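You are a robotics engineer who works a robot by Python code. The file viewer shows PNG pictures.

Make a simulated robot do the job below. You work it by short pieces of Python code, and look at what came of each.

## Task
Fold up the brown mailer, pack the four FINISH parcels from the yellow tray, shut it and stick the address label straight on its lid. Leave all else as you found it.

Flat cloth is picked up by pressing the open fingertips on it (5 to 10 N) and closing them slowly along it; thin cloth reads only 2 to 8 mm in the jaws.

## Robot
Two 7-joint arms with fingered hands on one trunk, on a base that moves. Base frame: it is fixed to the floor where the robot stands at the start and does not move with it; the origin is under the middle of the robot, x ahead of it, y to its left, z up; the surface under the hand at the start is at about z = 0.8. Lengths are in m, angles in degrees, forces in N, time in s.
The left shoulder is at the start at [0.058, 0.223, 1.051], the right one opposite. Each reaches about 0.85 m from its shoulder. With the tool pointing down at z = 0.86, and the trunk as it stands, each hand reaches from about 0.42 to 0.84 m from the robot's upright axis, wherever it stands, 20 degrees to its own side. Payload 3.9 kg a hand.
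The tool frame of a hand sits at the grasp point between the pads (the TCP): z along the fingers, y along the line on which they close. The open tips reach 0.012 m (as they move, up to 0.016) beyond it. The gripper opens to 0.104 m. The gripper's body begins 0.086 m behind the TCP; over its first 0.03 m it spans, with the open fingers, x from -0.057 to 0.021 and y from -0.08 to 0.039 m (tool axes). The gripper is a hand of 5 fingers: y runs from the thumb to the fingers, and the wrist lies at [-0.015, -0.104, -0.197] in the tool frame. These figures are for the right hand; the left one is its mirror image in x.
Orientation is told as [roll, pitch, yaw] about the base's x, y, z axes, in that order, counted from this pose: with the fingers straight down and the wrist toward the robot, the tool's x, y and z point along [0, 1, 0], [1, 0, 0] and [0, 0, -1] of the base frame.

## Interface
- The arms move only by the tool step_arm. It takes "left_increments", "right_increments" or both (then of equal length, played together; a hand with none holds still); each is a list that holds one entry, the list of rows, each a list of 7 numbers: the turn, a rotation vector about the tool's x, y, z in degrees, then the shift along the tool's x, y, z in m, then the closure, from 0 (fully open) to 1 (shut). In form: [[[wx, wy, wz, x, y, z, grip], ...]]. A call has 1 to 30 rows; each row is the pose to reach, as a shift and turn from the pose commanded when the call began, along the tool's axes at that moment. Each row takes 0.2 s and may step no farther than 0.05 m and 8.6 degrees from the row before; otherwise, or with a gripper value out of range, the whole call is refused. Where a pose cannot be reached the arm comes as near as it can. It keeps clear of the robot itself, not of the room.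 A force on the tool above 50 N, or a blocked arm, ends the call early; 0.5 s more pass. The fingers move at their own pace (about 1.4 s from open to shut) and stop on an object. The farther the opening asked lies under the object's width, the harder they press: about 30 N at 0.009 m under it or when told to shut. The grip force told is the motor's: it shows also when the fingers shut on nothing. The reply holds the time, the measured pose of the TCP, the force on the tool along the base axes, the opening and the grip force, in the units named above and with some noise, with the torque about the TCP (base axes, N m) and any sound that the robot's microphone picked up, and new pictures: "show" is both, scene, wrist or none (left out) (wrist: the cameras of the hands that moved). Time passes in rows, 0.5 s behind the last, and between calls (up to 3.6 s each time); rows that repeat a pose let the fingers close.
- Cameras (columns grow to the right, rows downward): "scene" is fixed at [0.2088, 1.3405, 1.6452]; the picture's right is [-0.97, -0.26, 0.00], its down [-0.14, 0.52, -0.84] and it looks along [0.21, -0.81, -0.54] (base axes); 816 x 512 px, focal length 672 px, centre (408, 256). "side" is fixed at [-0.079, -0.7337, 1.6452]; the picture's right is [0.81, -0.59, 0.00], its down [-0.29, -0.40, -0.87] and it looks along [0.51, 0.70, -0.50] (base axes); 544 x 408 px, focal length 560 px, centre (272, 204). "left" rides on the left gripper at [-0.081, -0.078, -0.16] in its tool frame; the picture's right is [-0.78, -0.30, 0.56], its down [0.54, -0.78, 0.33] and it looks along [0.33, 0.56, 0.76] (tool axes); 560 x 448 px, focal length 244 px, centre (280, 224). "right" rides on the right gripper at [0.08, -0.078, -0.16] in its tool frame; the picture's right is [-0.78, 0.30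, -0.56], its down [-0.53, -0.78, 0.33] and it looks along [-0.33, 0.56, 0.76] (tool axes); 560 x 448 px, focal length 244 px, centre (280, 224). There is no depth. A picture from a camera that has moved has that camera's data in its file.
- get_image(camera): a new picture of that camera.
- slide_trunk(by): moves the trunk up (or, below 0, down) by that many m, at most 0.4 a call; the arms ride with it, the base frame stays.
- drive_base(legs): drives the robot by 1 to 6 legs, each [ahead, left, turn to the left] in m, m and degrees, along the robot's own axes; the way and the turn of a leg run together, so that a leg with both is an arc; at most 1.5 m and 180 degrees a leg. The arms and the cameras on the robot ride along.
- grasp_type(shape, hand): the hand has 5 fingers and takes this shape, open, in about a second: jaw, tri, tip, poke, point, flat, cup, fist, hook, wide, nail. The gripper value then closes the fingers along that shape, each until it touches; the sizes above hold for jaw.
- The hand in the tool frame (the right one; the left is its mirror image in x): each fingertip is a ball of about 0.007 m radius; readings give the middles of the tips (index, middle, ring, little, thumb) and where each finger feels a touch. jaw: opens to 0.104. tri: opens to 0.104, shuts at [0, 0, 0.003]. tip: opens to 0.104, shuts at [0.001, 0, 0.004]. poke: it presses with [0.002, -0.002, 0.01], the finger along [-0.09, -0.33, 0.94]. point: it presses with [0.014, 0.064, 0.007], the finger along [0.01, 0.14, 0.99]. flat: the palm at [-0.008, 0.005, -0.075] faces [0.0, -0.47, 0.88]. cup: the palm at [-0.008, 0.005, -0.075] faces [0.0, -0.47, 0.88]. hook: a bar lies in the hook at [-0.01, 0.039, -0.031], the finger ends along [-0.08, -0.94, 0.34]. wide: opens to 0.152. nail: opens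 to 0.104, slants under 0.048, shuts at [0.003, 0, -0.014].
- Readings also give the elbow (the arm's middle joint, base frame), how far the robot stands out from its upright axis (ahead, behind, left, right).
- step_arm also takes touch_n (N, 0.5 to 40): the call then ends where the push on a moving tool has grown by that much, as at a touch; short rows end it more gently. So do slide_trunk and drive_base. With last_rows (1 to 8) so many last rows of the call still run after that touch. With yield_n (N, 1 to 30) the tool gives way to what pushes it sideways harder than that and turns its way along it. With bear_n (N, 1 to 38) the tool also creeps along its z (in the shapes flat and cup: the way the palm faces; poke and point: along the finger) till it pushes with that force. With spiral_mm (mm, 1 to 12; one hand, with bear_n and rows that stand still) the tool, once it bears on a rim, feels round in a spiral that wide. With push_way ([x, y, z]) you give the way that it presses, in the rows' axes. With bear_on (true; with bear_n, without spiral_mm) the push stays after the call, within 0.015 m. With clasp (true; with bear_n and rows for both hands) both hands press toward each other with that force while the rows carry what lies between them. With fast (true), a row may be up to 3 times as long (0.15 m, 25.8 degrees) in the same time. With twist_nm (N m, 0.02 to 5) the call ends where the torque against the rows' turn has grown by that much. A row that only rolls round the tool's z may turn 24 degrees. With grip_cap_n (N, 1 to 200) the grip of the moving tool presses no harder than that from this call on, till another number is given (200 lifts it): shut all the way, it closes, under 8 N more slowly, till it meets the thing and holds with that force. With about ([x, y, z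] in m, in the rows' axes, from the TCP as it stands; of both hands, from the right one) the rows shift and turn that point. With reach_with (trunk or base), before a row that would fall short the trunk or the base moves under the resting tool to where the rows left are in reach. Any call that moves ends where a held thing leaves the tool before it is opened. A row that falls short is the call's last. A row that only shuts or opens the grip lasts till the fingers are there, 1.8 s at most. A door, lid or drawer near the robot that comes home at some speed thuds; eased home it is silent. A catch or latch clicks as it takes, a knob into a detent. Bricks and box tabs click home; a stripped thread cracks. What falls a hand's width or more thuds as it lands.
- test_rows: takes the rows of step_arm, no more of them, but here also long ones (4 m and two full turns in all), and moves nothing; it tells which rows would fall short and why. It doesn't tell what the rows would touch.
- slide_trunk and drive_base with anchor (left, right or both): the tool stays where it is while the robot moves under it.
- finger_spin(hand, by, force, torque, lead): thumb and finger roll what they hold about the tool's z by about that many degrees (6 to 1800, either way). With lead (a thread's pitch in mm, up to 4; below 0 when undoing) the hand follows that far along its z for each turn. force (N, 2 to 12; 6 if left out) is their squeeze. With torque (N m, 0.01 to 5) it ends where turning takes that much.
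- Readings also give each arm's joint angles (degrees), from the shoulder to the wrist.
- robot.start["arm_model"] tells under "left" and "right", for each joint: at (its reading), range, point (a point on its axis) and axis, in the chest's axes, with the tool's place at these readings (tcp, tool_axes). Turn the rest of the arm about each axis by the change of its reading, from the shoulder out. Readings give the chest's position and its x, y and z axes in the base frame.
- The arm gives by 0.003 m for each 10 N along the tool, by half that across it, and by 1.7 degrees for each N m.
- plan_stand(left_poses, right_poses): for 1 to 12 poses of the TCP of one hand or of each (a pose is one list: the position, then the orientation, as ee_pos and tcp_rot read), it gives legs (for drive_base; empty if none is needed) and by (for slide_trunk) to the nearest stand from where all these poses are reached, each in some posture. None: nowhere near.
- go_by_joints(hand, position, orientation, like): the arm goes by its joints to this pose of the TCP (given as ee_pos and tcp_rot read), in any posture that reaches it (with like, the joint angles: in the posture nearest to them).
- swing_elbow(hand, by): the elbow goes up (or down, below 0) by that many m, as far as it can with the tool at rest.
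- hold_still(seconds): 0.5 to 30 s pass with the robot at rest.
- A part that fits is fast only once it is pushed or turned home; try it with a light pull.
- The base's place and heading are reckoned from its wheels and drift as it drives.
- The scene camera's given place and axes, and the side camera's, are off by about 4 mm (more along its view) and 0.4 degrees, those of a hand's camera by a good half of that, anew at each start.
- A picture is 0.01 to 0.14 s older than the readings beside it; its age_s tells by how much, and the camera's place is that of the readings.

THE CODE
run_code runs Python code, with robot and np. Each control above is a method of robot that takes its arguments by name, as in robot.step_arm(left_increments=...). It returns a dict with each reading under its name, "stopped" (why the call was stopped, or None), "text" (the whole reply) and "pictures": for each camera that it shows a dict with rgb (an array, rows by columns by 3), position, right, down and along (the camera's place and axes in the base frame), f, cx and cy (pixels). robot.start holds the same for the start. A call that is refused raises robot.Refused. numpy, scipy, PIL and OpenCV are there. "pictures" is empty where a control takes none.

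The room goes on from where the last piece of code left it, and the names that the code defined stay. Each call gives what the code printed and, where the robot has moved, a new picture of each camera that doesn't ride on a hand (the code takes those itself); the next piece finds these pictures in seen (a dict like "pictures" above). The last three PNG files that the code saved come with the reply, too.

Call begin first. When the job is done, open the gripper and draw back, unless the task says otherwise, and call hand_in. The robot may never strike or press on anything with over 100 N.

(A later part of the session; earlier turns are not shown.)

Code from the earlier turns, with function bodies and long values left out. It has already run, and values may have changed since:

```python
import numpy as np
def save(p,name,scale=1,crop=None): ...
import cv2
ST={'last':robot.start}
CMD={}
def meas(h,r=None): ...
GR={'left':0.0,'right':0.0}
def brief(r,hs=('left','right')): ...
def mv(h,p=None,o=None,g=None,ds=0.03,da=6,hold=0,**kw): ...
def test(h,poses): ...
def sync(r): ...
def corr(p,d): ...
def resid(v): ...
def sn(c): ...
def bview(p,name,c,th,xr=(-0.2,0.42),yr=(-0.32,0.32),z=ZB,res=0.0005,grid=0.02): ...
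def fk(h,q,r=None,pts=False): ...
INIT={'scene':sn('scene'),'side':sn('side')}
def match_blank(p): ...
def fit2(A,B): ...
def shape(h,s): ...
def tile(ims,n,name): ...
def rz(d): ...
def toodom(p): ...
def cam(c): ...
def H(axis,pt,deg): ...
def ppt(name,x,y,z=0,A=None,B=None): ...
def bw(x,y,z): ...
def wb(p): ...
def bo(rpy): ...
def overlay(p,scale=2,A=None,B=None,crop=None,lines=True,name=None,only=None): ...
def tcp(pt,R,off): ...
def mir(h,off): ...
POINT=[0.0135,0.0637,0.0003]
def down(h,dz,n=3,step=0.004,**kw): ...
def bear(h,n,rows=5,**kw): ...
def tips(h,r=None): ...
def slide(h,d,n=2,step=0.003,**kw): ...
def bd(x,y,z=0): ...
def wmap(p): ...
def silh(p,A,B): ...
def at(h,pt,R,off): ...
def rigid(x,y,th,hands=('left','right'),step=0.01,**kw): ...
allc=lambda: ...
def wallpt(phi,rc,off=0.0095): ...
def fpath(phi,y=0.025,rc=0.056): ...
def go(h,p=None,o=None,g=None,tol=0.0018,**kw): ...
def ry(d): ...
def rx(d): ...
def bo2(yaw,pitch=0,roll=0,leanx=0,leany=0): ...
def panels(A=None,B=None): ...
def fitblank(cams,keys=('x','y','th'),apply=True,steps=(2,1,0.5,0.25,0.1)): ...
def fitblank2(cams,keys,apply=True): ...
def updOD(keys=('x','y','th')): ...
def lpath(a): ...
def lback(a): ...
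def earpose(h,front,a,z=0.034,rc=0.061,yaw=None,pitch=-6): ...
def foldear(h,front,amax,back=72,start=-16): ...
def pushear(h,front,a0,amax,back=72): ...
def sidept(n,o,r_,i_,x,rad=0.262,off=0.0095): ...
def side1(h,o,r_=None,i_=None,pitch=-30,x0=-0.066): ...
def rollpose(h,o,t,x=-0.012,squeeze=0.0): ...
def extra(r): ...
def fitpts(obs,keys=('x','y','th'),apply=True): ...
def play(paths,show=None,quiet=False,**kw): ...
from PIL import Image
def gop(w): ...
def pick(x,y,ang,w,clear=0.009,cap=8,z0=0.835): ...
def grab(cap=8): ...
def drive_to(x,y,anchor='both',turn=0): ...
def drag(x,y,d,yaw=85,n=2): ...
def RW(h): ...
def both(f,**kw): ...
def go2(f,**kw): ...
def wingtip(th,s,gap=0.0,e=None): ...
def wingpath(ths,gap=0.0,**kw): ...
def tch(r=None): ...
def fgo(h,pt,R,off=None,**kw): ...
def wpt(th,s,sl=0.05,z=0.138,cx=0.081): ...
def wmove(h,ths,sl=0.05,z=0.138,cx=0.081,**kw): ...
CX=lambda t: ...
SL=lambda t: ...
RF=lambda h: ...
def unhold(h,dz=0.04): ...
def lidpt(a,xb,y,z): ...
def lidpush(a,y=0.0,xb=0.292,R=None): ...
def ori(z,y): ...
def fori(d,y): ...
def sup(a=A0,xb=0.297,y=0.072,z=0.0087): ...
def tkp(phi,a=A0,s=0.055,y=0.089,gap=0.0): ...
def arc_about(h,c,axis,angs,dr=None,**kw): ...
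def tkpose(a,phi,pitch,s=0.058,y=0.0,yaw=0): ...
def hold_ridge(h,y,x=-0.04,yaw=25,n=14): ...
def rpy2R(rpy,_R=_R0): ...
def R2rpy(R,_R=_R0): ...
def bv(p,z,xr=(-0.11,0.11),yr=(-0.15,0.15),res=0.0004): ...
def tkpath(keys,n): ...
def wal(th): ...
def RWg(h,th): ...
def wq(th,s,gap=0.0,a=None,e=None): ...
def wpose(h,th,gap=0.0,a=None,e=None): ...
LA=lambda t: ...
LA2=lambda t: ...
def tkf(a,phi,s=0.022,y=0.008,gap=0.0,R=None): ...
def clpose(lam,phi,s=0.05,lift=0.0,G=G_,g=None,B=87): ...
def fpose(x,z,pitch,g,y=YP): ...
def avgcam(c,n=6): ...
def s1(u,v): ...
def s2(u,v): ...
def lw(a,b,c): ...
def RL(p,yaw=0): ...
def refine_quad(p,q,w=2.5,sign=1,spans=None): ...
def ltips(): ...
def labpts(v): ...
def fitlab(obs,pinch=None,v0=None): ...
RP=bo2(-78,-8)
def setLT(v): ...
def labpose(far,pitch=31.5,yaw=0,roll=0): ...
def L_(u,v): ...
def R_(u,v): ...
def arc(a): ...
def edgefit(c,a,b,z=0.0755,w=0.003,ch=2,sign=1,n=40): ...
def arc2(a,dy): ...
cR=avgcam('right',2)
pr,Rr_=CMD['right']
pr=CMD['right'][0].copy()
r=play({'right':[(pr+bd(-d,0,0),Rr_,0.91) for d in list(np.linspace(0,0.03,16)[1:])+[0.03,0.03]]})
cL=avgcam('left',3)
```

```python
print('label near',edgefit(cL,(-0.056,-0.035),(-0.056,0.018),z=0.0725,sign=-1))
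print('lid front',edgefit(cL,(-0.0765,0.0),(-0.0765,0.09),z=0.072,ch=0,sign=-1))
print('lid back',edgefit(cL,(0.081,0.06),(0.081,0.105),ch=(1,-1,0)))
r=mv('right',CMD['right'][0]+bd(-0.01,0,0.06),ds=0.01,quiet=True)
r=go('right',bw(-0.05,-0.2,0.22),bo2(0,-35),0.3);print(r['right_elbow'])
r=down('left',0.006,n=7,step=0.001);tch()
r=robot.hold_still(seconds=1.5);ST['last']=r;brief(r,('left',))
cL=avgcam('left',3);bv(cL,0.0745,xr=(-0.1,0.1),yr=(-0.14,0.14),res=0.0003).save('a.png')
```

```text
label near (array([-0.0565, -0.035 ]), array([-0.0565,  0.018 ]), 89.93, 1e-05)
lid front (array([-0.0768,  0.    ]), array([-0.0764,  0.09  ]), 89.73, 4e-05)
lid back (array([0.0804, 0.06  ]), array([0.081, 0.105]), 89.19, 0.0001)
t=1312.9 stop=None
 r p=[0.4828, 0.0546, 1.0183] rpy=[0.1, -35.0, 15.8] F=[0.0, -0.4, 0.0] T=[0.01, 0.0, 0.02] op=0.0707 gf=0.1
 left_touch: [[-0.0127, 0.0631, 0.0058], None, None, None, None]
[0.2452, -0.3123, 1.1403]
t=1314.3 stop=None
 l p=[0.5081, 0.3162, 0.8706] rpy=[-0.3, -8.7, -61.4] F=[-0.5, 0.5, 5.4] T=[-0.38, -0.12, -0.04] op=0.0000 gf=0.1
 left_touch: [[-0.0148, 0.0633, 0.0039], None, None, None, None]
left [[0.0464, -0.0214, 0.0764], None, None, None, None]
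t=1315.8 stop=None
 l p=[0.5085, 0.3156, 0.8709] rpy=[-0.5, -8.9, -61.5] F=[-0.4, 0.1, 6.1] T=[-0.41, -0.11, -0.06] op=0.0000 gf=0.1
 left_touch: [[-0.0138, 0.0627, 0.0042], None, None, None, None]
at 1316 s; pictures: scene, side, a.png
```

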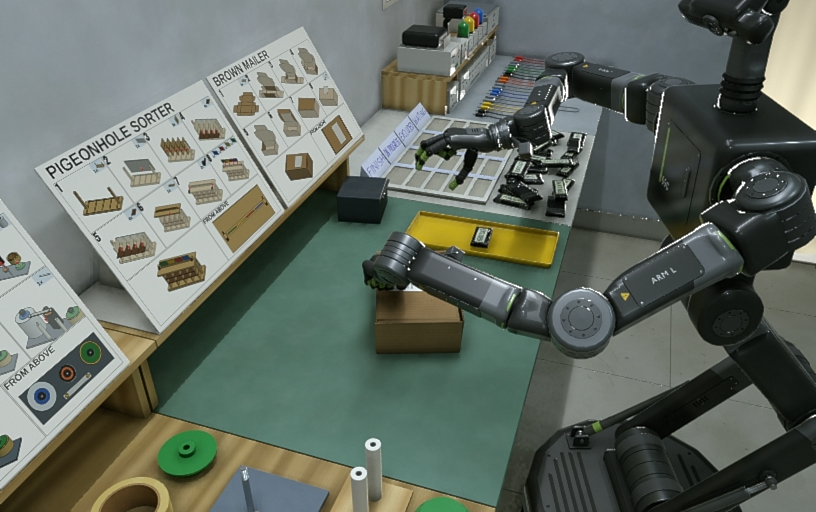

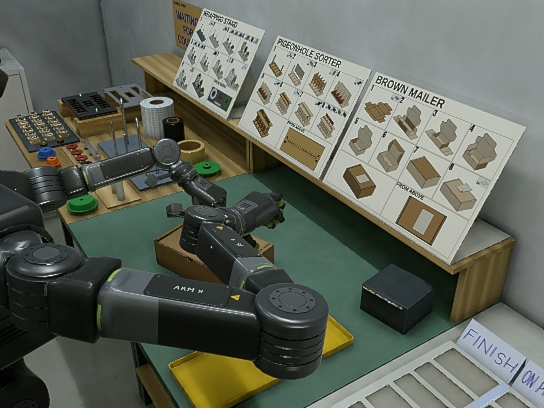

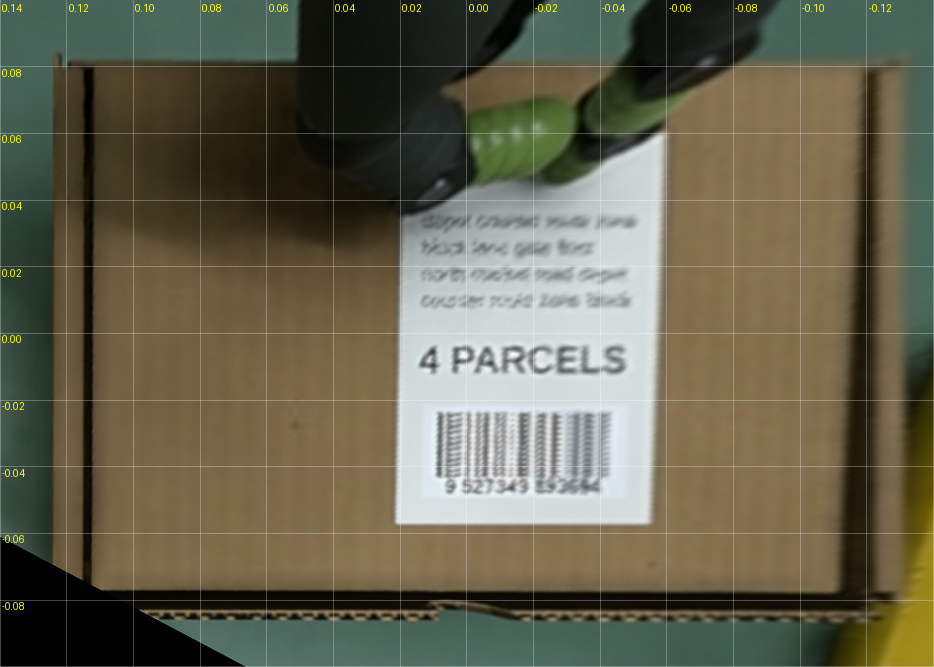

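```python
def press(x,y,n=6.5,hold=0.8):
    zt=0.0765-(0.08-x)*0.036+0.007
    CMD['left']=meas('left')
    mv('left',CMD['left'][0]+[0,0,max(0,0.096-tips('left')[0][2])],ds=0.005,quiet=True)
    fgo('left',(x,y,0.095),RP,quiet=True)
    mv('left',at('left',(x,y,zt+0.004),RP,POINT),RP,ds=0.005,quiet=True,touch_n=n)
    r=down('left',0.012,n=n,step=0.0015,quiet=True)
    r=robot.hold_still(seconds=hold);ST['last']=r
    print((x,y),'F',r['left_wrist_force'],'tip',np.round(tips('left')[0],4),r.get('heard'))
for x,y in ((0.0,-0.019),(-0.042,-0.019),(0.022,-0.019),(-0.021,-0.019)):
    press(x,y)
cL=avgcam('left',2);bv(cL,0.0745,xr=(-0.1,0.1),yr=(-0.14,0.14),res=0.0003).save('a.png')
```

```text
(0.0, -0.019) F [-0.4, 0.7, 6.2] tip [-0.0011 -0.0184  0.0789] None
(-0.042, -0.019) F [-1.7, 0.7, 6.1] tip [-0.0436 -0.0166  0.0775] None
(0.022, -0.019) F [0.0, -0.2, 4.0] tip [ 0.0231 -0.0185  0.0798] None
(-0.021, -0.019) F [-0.3, 0.7, 4.8] tip [-0.0214 -0.0177  0.0792] None
at 1344 s; pictures: scene, side, a.png
```

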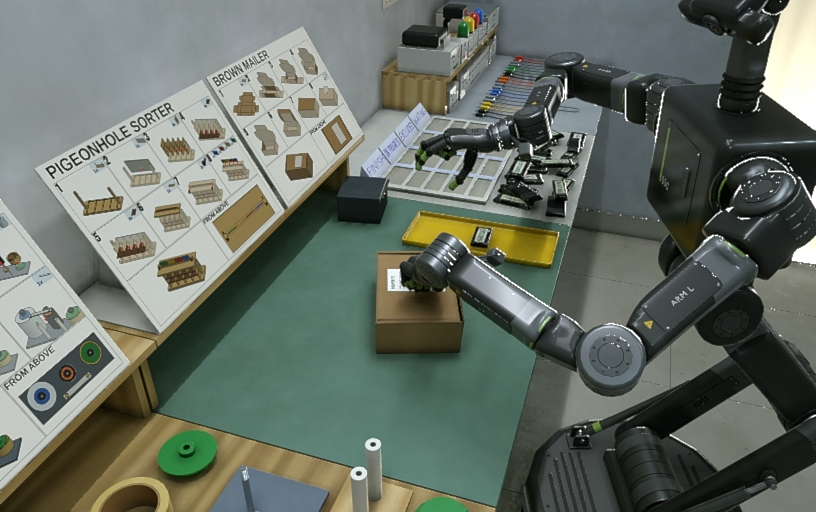

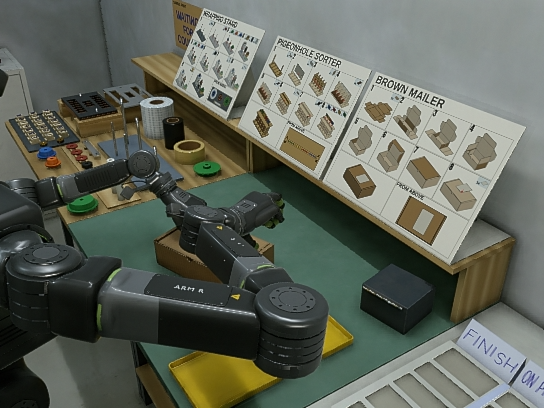

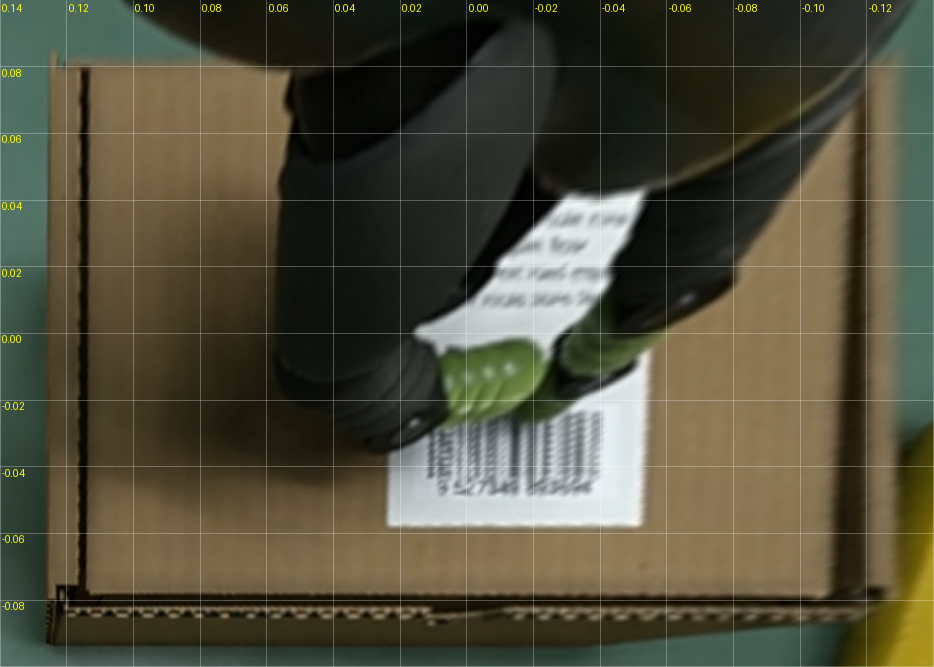

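```python
for x,y in ((-0.046,0.008),(-0.046,-0.046),(0.046,-0.046),(0.046,0.008)):
    press(x,y,n=7.5)
press(0.0,-0.019,n=11,hold=2)
unhold('left',0.03)
r=fgo('left',(0.11,0.03,0.17),RP,quiet=True)
cL=avgcam('left',3);bv(cL,0.0745,xr=(-0.1,0.1),yr=(-0.14,0.14),res=0.0003).save('a.png');save(cL,'b.png',4,(270,20,560,320))
```

```text
(-0.046, 0.008) F [0.4, 1.0, 3.1] tip [-0.0469  0.0081  0.0779] None
(-0.046, -0.046) F [-0.3, 0.6, 5.5] tip [-0.0457 -0.0444  0.077 ] None
(0.046, -0.046) F [-1.3, 1.9, 5.8] tip [ 0.0462 -0.0477  0.079 ] None
(0.046, 0.008) F [-1.4, -0.6, 5.5] tip [0.047  0.0086 0.0797] None
(0.0, -0.019) F [-0.5, 0.0, 7.1] tip [ 0.0004 -0.0177  0.0779] None
at 1383 s; pictures: scene, side, a.png, b.png
```

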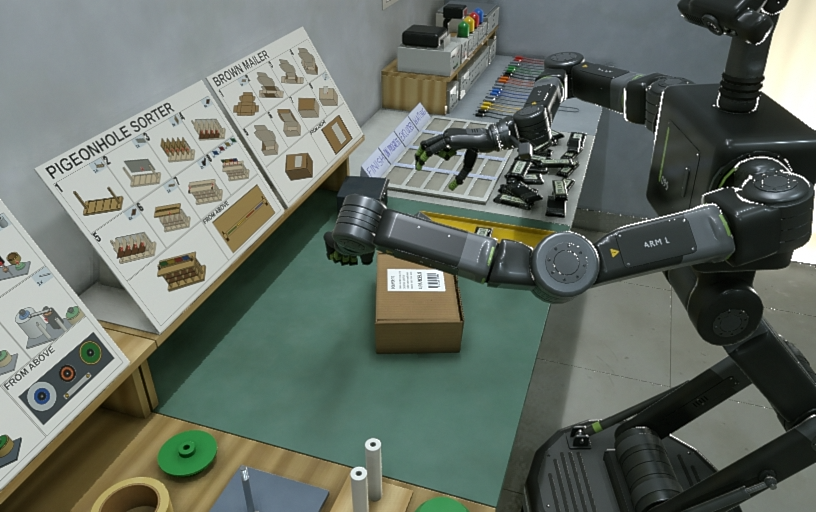

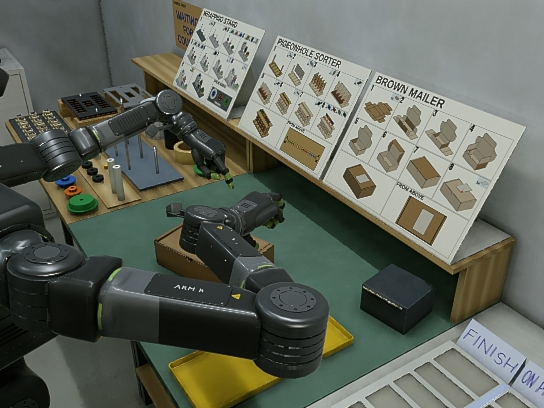

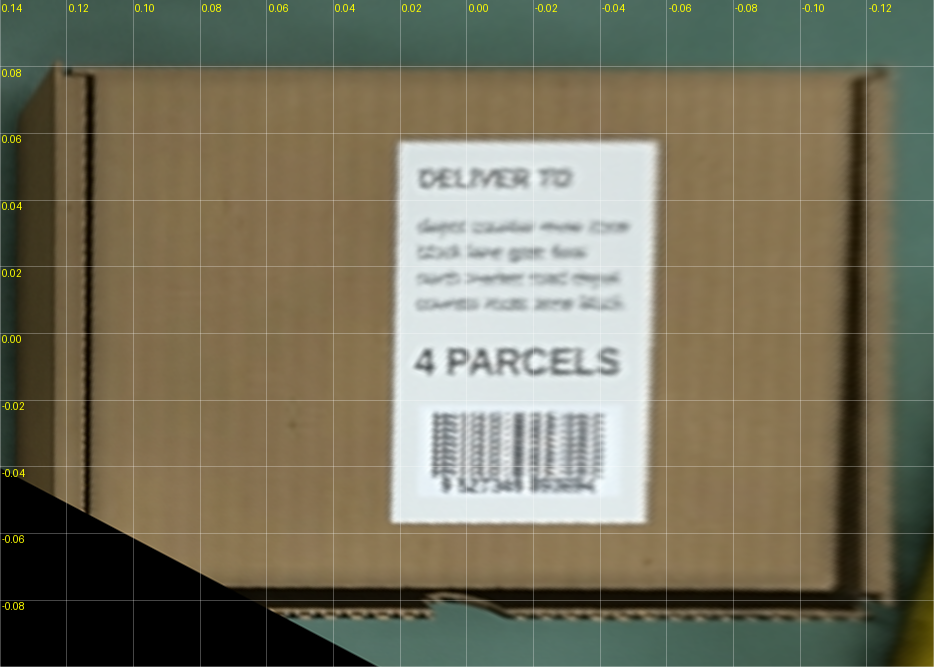

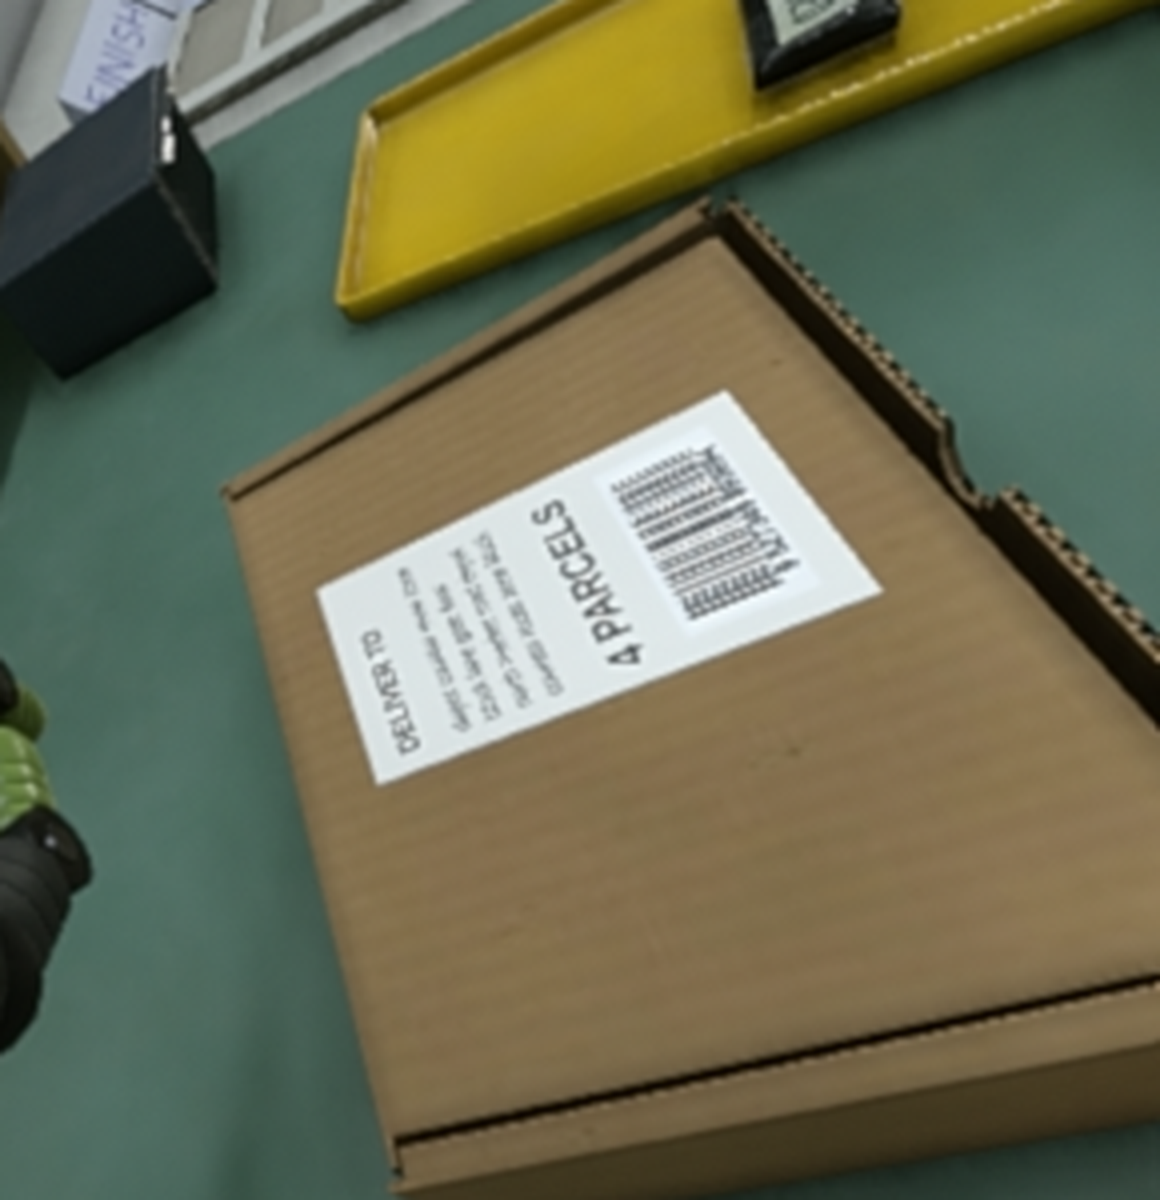

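```python
def labmeas(c):
    z=0.0735
    a=edgefit(c,(-0.04,0.021),(0.04,0.021),z=z,sign=-1,w=0.007)
    b=edgefit(c,(-0.04,0.1135),(0.04,0.1135),z=z,ch=0,sign=-1,w=0.007)
    f=edgefit(c,(0.058,-0.05),(0.058,0.012),z=0.0755,w=0.005)
    k=edgefit(c,(0.080,-0.105),(0.080,0.105),ch=(1,-1,0),w=0.005)
    print('label left',a,'\nlid left',b,'\nlabel far',f,'\nlid back',k)
    print('left gap',round((b[0][1]+b[1][1]-a[0][1]-a[1][1])/2,4),'back gap',round((k[0][0]+k[1][0]-f[0][0]-f[1][0])/2,4),'skew',round(f[2]-k[2],2))
labmeas(cL)
fgo('left',(0.0,-0.0175,0.11),RP,quiet=True)
press(0.0,-0.0175,n=4,hold=0.5)
r=mv('left',CMD['left'][0]+bd(0,-0.005,0),ds=0.001,hold=3);tch()
unhold('left',0.03)
r=fgo('left',(0.11,0.03,0.17),RP,quiet=True)
cL2=avgcam('left',3);labmeas(cL2);bv(cL2,0.0745,xr=(-0.1,0.1),yr=(-0.14,0.14),res=0.0003).save('a.png')
```

```text
label left (array([-0.04  ,  0.0218]), array([0.04  , 0.0203]), -1.09, 6e-05) 
lid left (array([-0.04  ,  0.1128]), array([0.04 , 0.112]), -0.56, 4e-05) 
label far (array([ 0.0575, -0.05  ]), array([0.0575, 0.012 ]), 90.07, 3e-05) 
lid back (array([ 0.079, -0.105]), array([0.0797, 0.105 ]), 89.8, 8e-05)
left gap 0.0914 back gap 0.0219 skew 0.27
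(0.0, -0.0175) F [-0.1, 0.3, 3.3] tip [-0.0024 -0.0177  0.0788] None
t=1391.5 stop=None
 l p=[0.4629, 0.3014, 0.8709] rpy=[-0.2, -8.7, -62.0] F=[-0.6, 1.6, 3.4] T=[-0.19, -0.07, 0.01] op=0.0963 gf=0.2
 left_touch: [[-0.0129, 0.0611, 0.0062], None, None, None, None]
left [[-0.0004, -0.0207, 0.0741], None, None, None, None]
label left (array([-0.04  ,  0.0221]), array([0.04  , 0.0204]), -1.18, 5e-05) 
lid left (array([-0.04  ,  0.1135]), array([0.04  , 0.1126]), -0.63, 4e-05) 
label far (array([ 0.0576, -0.05  ]), array([0.0576, 0.012 ]), 90.02, 4e-05) 
lid back (array([ 0.0791, -0.105 ]), array([0.0801, 0.105 ]), 89.73, 6e-05)
left gap 0.0918 back gap 0.022 skew 0.29
at 1394 s; pictures: scene, side, a.png
```

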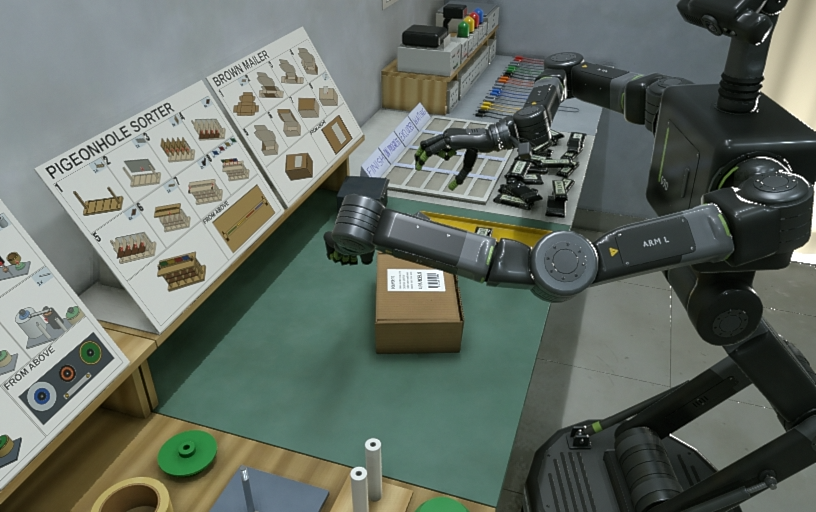

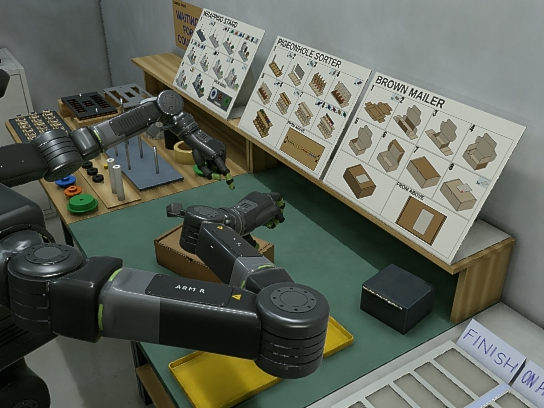

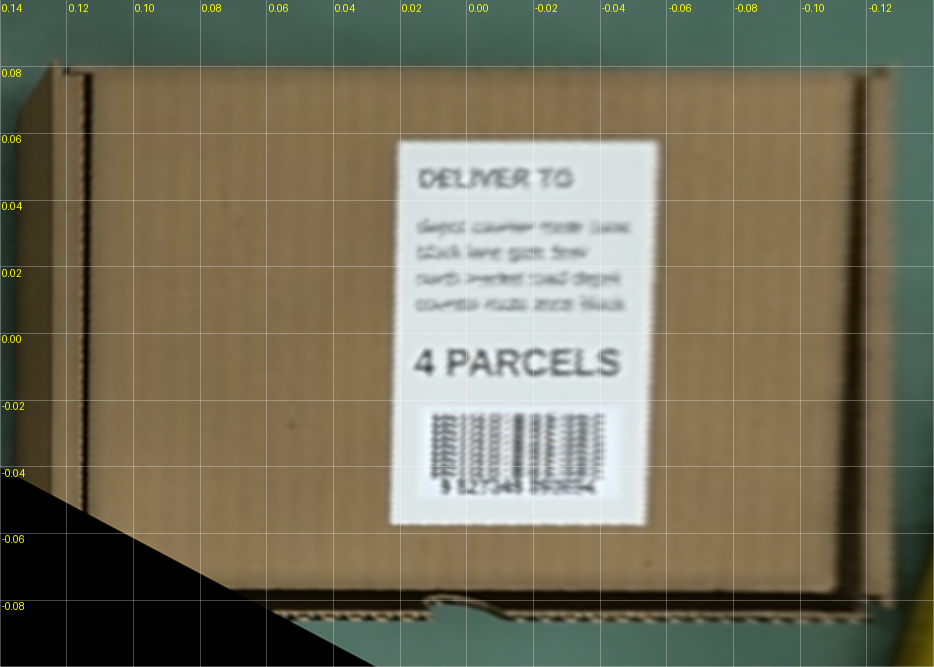

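```python
r=shape('right','point')
Rh=bo2(25,0)
print(test('right',[(at('right',(-0.04,-0.1195,z),Rh,POINT),Rh) for z in (0.14,0.084)]))
fgo('right',(-0.04,-0.1195,0.16),Rh,quiet=True)
r=hold_ridge('right',-0.1195,n=10);print(r['right_elbow'])
def rub(y,x0,x1,n=8):
    fgo('left',(x0,y,0.10),RP,quiet=True)
    mv('left',at('left',(x0,y,0.087),RP,POINT),RP,ds=0.005,quiet=True,touch_n=4)
    down('left',0.012,n=4,step=0.0015,quiet=True)
    p,R=CMD['left'];way=list(R.T@np.array([0,0,-1.]))
    P=[(p,R,GR['left'])]*4+[(p+bd((x1-x0)*t,0,0.036*(x1-x0)*t),R,GR['left']) for t in np.linspace(0,1,21)[1:]]
    r=play({'left':P+[P[-1]]*2},bear_n=n,push_way=way,quiet=True)
    print(y,r['stopped'],r['left_wrist_force'],r['right_wrist_force'],np.round(tips('left')[0],4))
    unhold('left',0.02)
rub(-0.018,0.047,-0.047)
r=fgo('left',(0.11,0.03,0.17),RP,quiet=True)
cL2=avgcam('left',3);labmeas(cL2);bv(cL2,0.0745,xr=(-0.1,0.1),yr=(-0.14,0.14),res=0.0003).save('a.png')
```

```text
every row is in reach
right fingertips at the last pose, as now bent (base frame): [[0.473, 0.139, 0.886], [0.432, 0.071, 0.935], [0.44, 0.058, 0.943], [0.447, 0.049, 0.943], [0.444, 0.12, 0.911]]
right [[-0.0421, -0.1177, 0.0762], None, None, None, None]
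t=1404.0 stop=None
 r p=[0.4307, 0.0845, 0.8799] rpy=[-0.1, -1.4, 41.5] F=[-3.3, -2.0, 10.3] T=[0.51, -0.38, 0.08] op=0.0959 gf=0.1
 right_touch: [[0.0142, 0.0662, 0.0042], None, None, None, None]
right [[-0.038, -0.1162, 0.0773], None, None, None, None]
[0.2734, -0.2847, 1.1342]
-0.018 None [3.2, 0.0, 7.2] [1.1, 1.2, 10.1] [-0.0419 -0.0165  0.0777]
label left (array([-0.04 ,  0.023]), array([0.04  , 0.0215]), -1.05, 0.00011) 
lid left (array([-0.04 ,  0.114]), array([0.04  , 0.1133]), -0.5, 5e-05) 
label far (array([ 0.0587, -0.05  ]), array([0.0586, 0.012 ]), 90.11, 3e-05) 
lid back (array([ 0.0802, -0.105 ]), array([0.0808, 0.105 ]), 89.83, 8e-05)
left gap 0.0914 back gap 0.0218 skew 0.28
at 1420 s; pictures: scene, side, a.png
```

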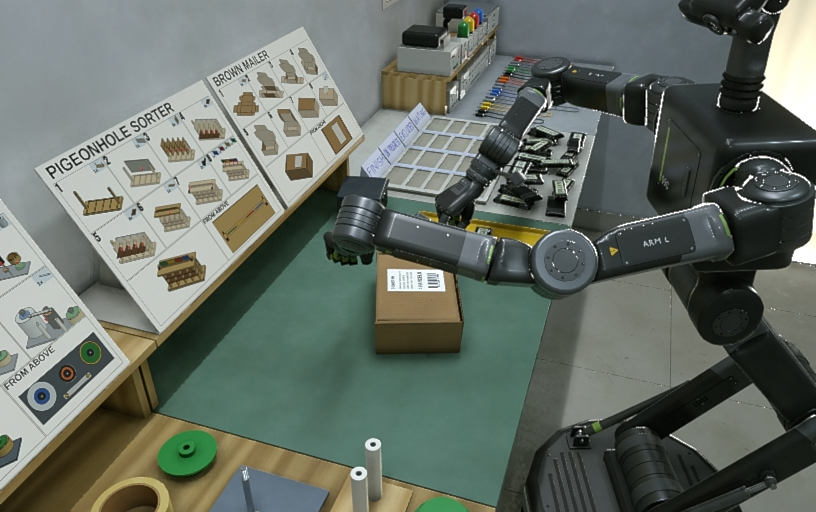

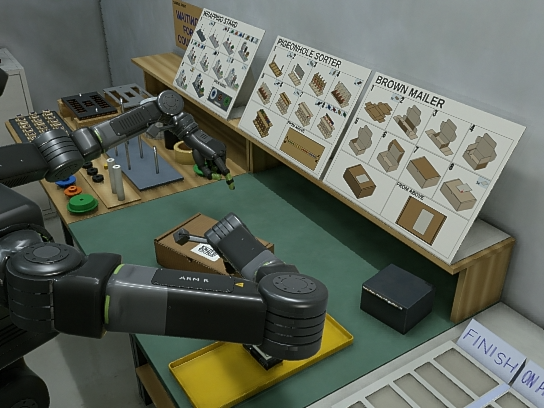

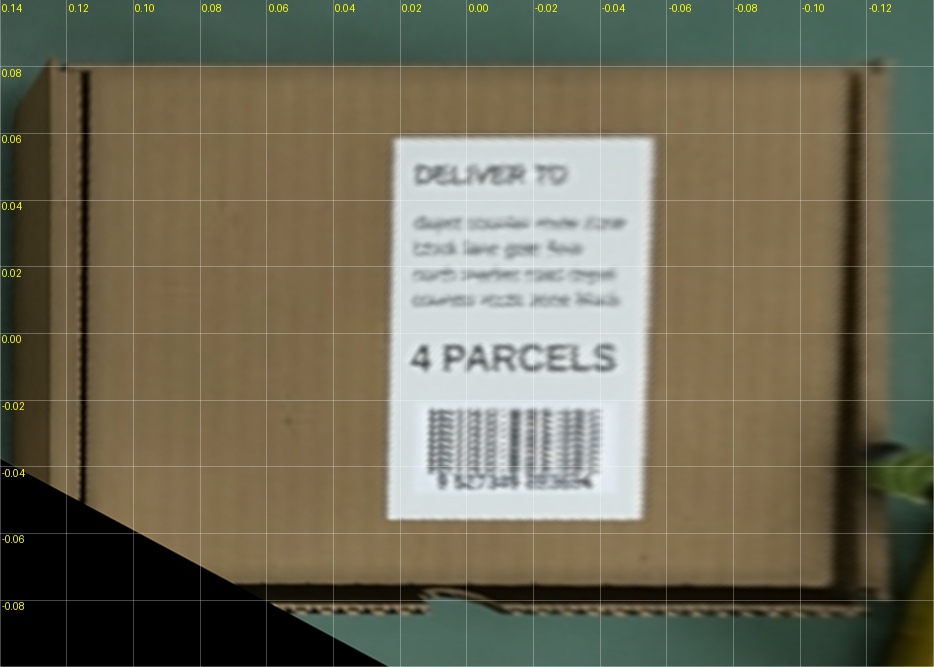

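```python
rub(0.010,0.049,-0.049)
rub(-0.045,0.049,-0.049)
r=fgo('left',(0.11,0.03,0.17),RP,quiet=True)
unhold('right',0.06)
r=go('right',[0.42,-0.05,1.03],rpy2R([0,-25,20]),quiet=True);print(r['right_elbow'])
r=robot.hold_still(seconds=5);ST['last']=r
cL2=avgcam('left',3);labmeas(cL2);bv(cL2,0.0745,xr=(-0.1,0.1),yr=(-0.14,0.14),res=0.0003).save('a.png')
r=fgo('left',(0.0,0.2,0.24),bo2(-50,-15),quiet=True);print(r['left_elbow'])
shape('left','jaw');r=shape('right','jaw');brief(r)
save(avgcam('left',2),'b.png',2);save(avgcam('right',2),'c.png',2)
```

```text
0.01 None [3.6, 2.0, 7.9] [0.7, -0.1, 9.5] [-0.0502  0.0107  0.077 ]
-0.045 None [3.1, 0.3, 7.3] [1.1, -0.1, 10.0] [-0.0483 -0.0458  0.0763]
[0.1101, -0.393, 1.1714]
label left (array([-0.04  ,  0.0209]), array([0.04  , 0.0195]), -1.0, 7e-05) 
lid left (array([-0.04  ,  0.1122]), array([0.04  , 0.1116]), -0.43, 4e-05) 
label far (array([ 0.0569, -0.05  ]), array([0.0567, 0.012 ]), 90.18, 3e-05) 
lid back (array([ 0.0786, -0.105 ]), array([0.0789, 0.105 ]), 89.92, 7e-05)
left gap 0.0917 back gap 0.0219 skew 0.26
[-0.0001, 0.64, 1.0286]
t=1462.6 stop=None
 l p=[0.3744, 0.4982, 1.0246] rpy=[0.0, -15.2, -33.9] F=[-0.9, 0.3, 0.4] T=[-0.03, -0.04, 0.01] op=0.0981 gf=0.1
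 r p=[0.418, -0.05, 1.0306] rpy=[0.0, -25.1, 20.0] F=[0.6, -0.6, 0.3] T=[0.02, 0.0, 0.03] op=0.0958 gf=0.0
at 1463 s; pictures: scene, side, a.png, b.png, c.png
```

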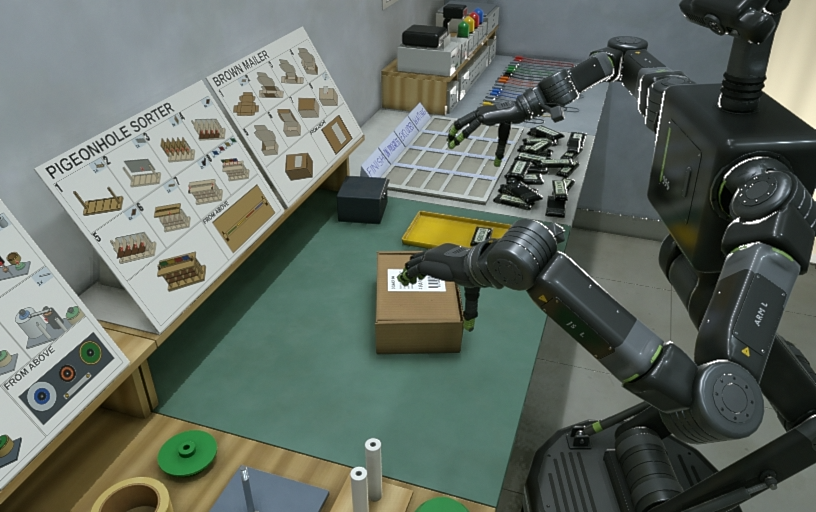

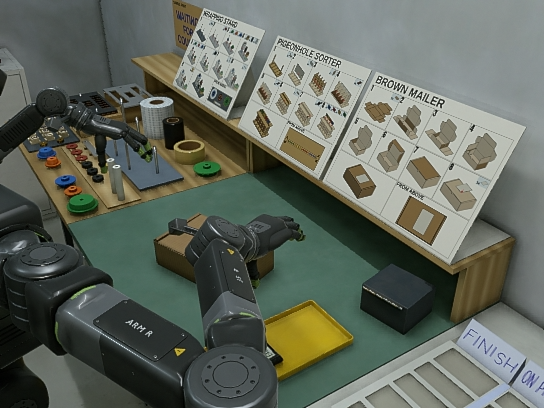

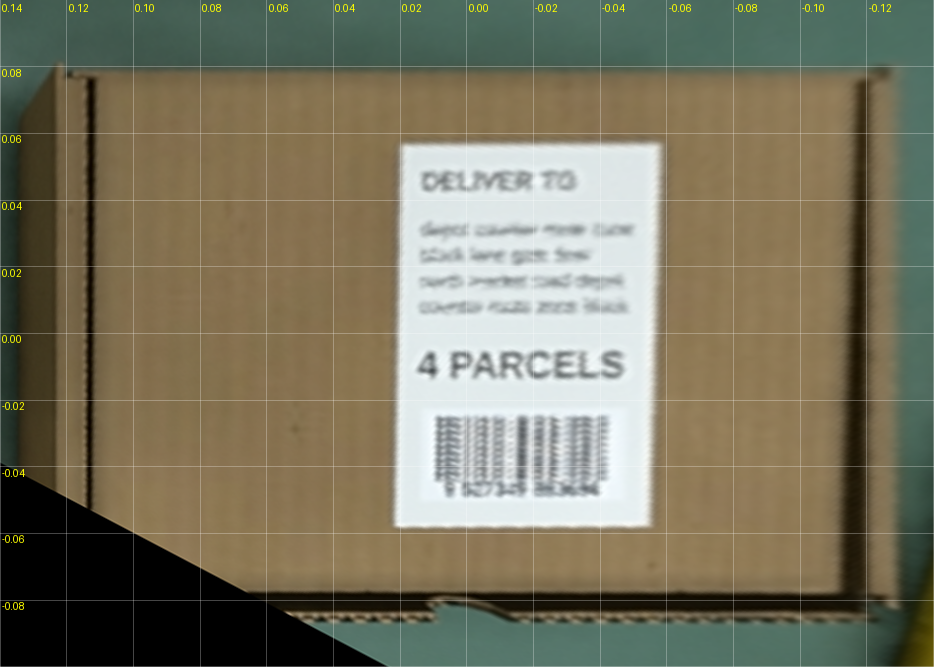

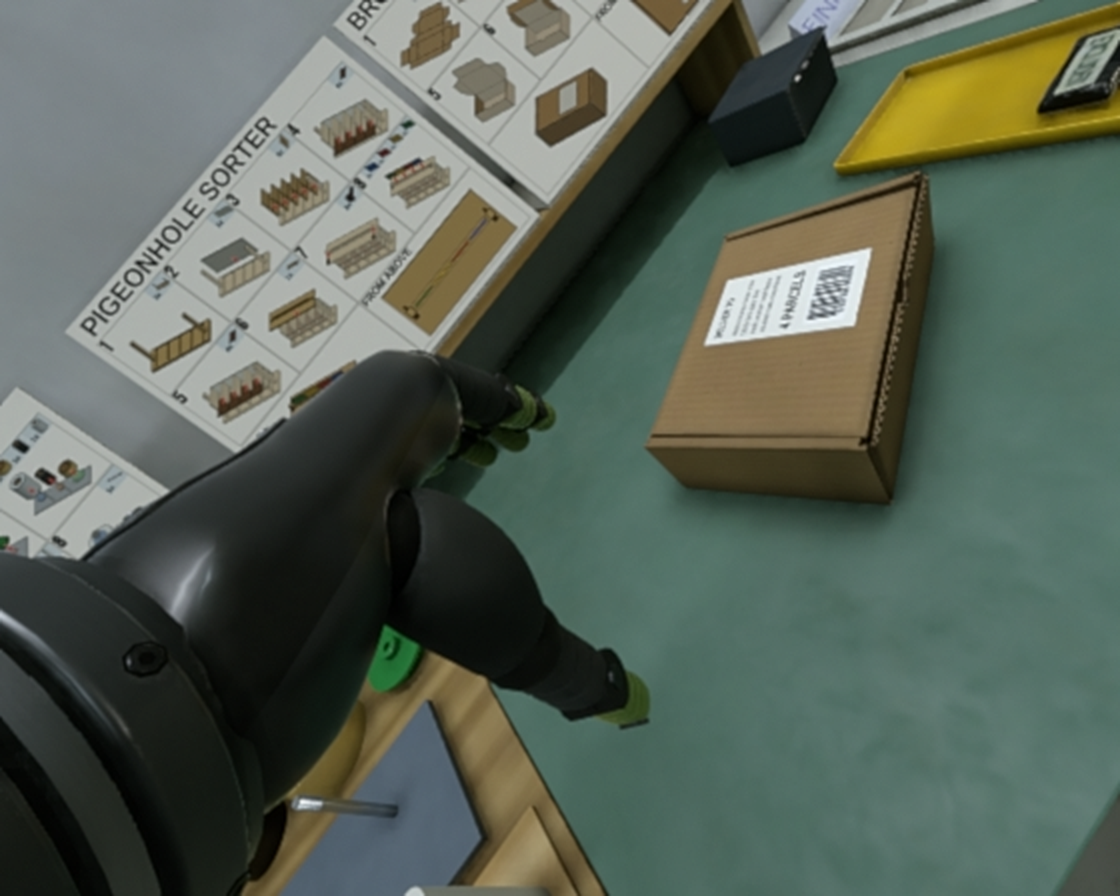

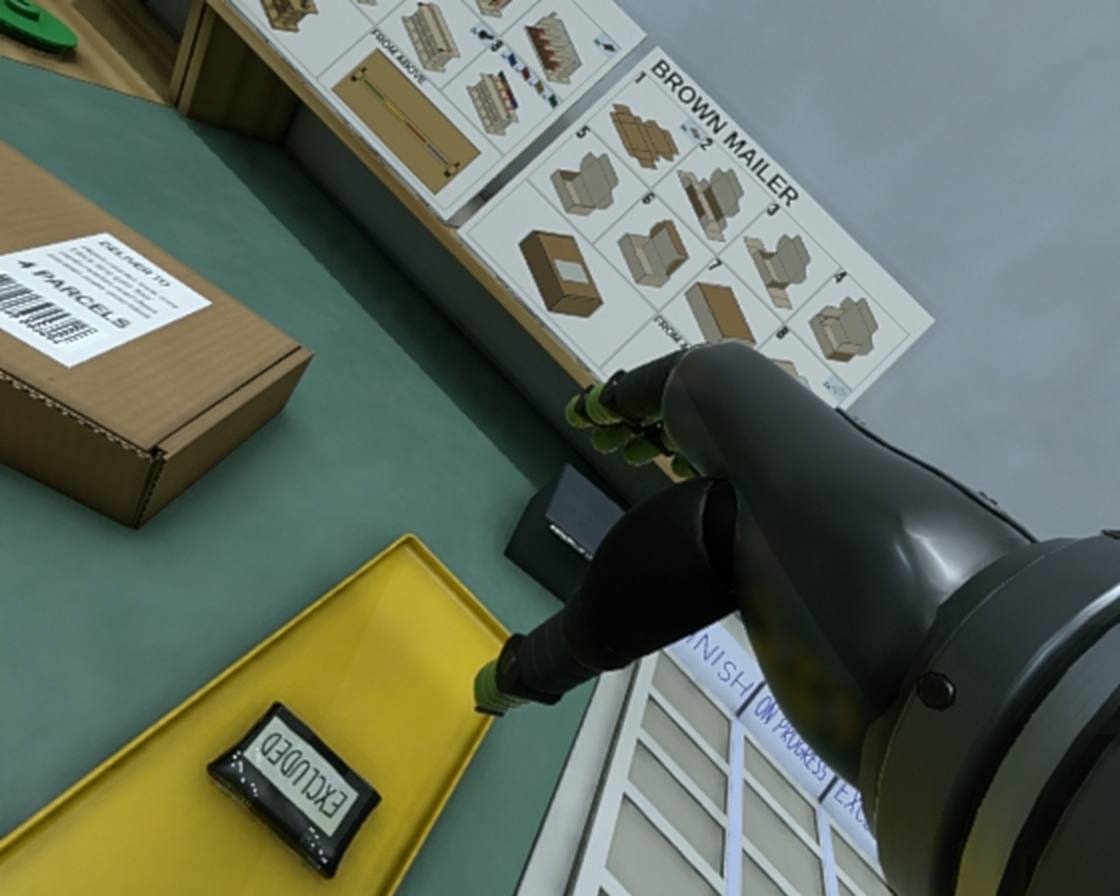

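```python
r=go('left',[0.36,0.55,1.12],rpy2R([0,-30,-10]),0,quiet=True);print(r['left_elbow'])
r=go('right',[0.43,-0.12,1.12],rpy2R([0,-30,10]),0,quiet=True);print(r['right_elbow'])
r=robot.slide_trunk(by=0.08);sync(r);brief(r)
r=robot.hold_still(seconds=10);ST['last']=r
sc=avgcam('scene',3);sd=avgcam('side',3)
def pair(a,b,s=1):
    A=np.asarray(a['rgb']).astype(float);B=np.asarray(b['rgb']).astype(float)
    D=np.clip(np.abs(cv2.GaussianBlur(A,(0,0),1)/A.mean()-cv2.GaussianBlur(B,(0,0),1)/B.mean()).max(2)*400,0,255)
    im=np.vstack([A,B,np.dstack([D]*3)]).astype('uint8');return Image.fromarray(im).resize((int(im.shape[1]*s),int(im.shape[0]*s)),Image.LANCZOS)
pair(INIT['scene'],sc).save('a.png');pair(INIT['side'],sd,1.3).save('b.png');save(sd,'c.png',6,(140,195,300,315))
```

```text
[-0.0494, 0.6604, 1.0536]
[0.067, -0.3959, 1.1679]
t=1469.1 stop=None
 l p=[0.3596, 0.5524, 1.1975] rpy=[0.0, -30.3, -10.3] F=[0.3, -1.1, 0.4] T=[0.03, 0.0, 0.03] op=0.0981 gf=0.1
 r p=[0.4314, -0.1181, 1.2001] rpy=[-0.4, -30.1, 9.9] F=[0.1, 0.3, 0.7] T=[-0.01, 0.03, -0.05] op=0.0992 gf=0.1
at 1479 s; pictures: scene, side, a.png, b.png, c.png
```

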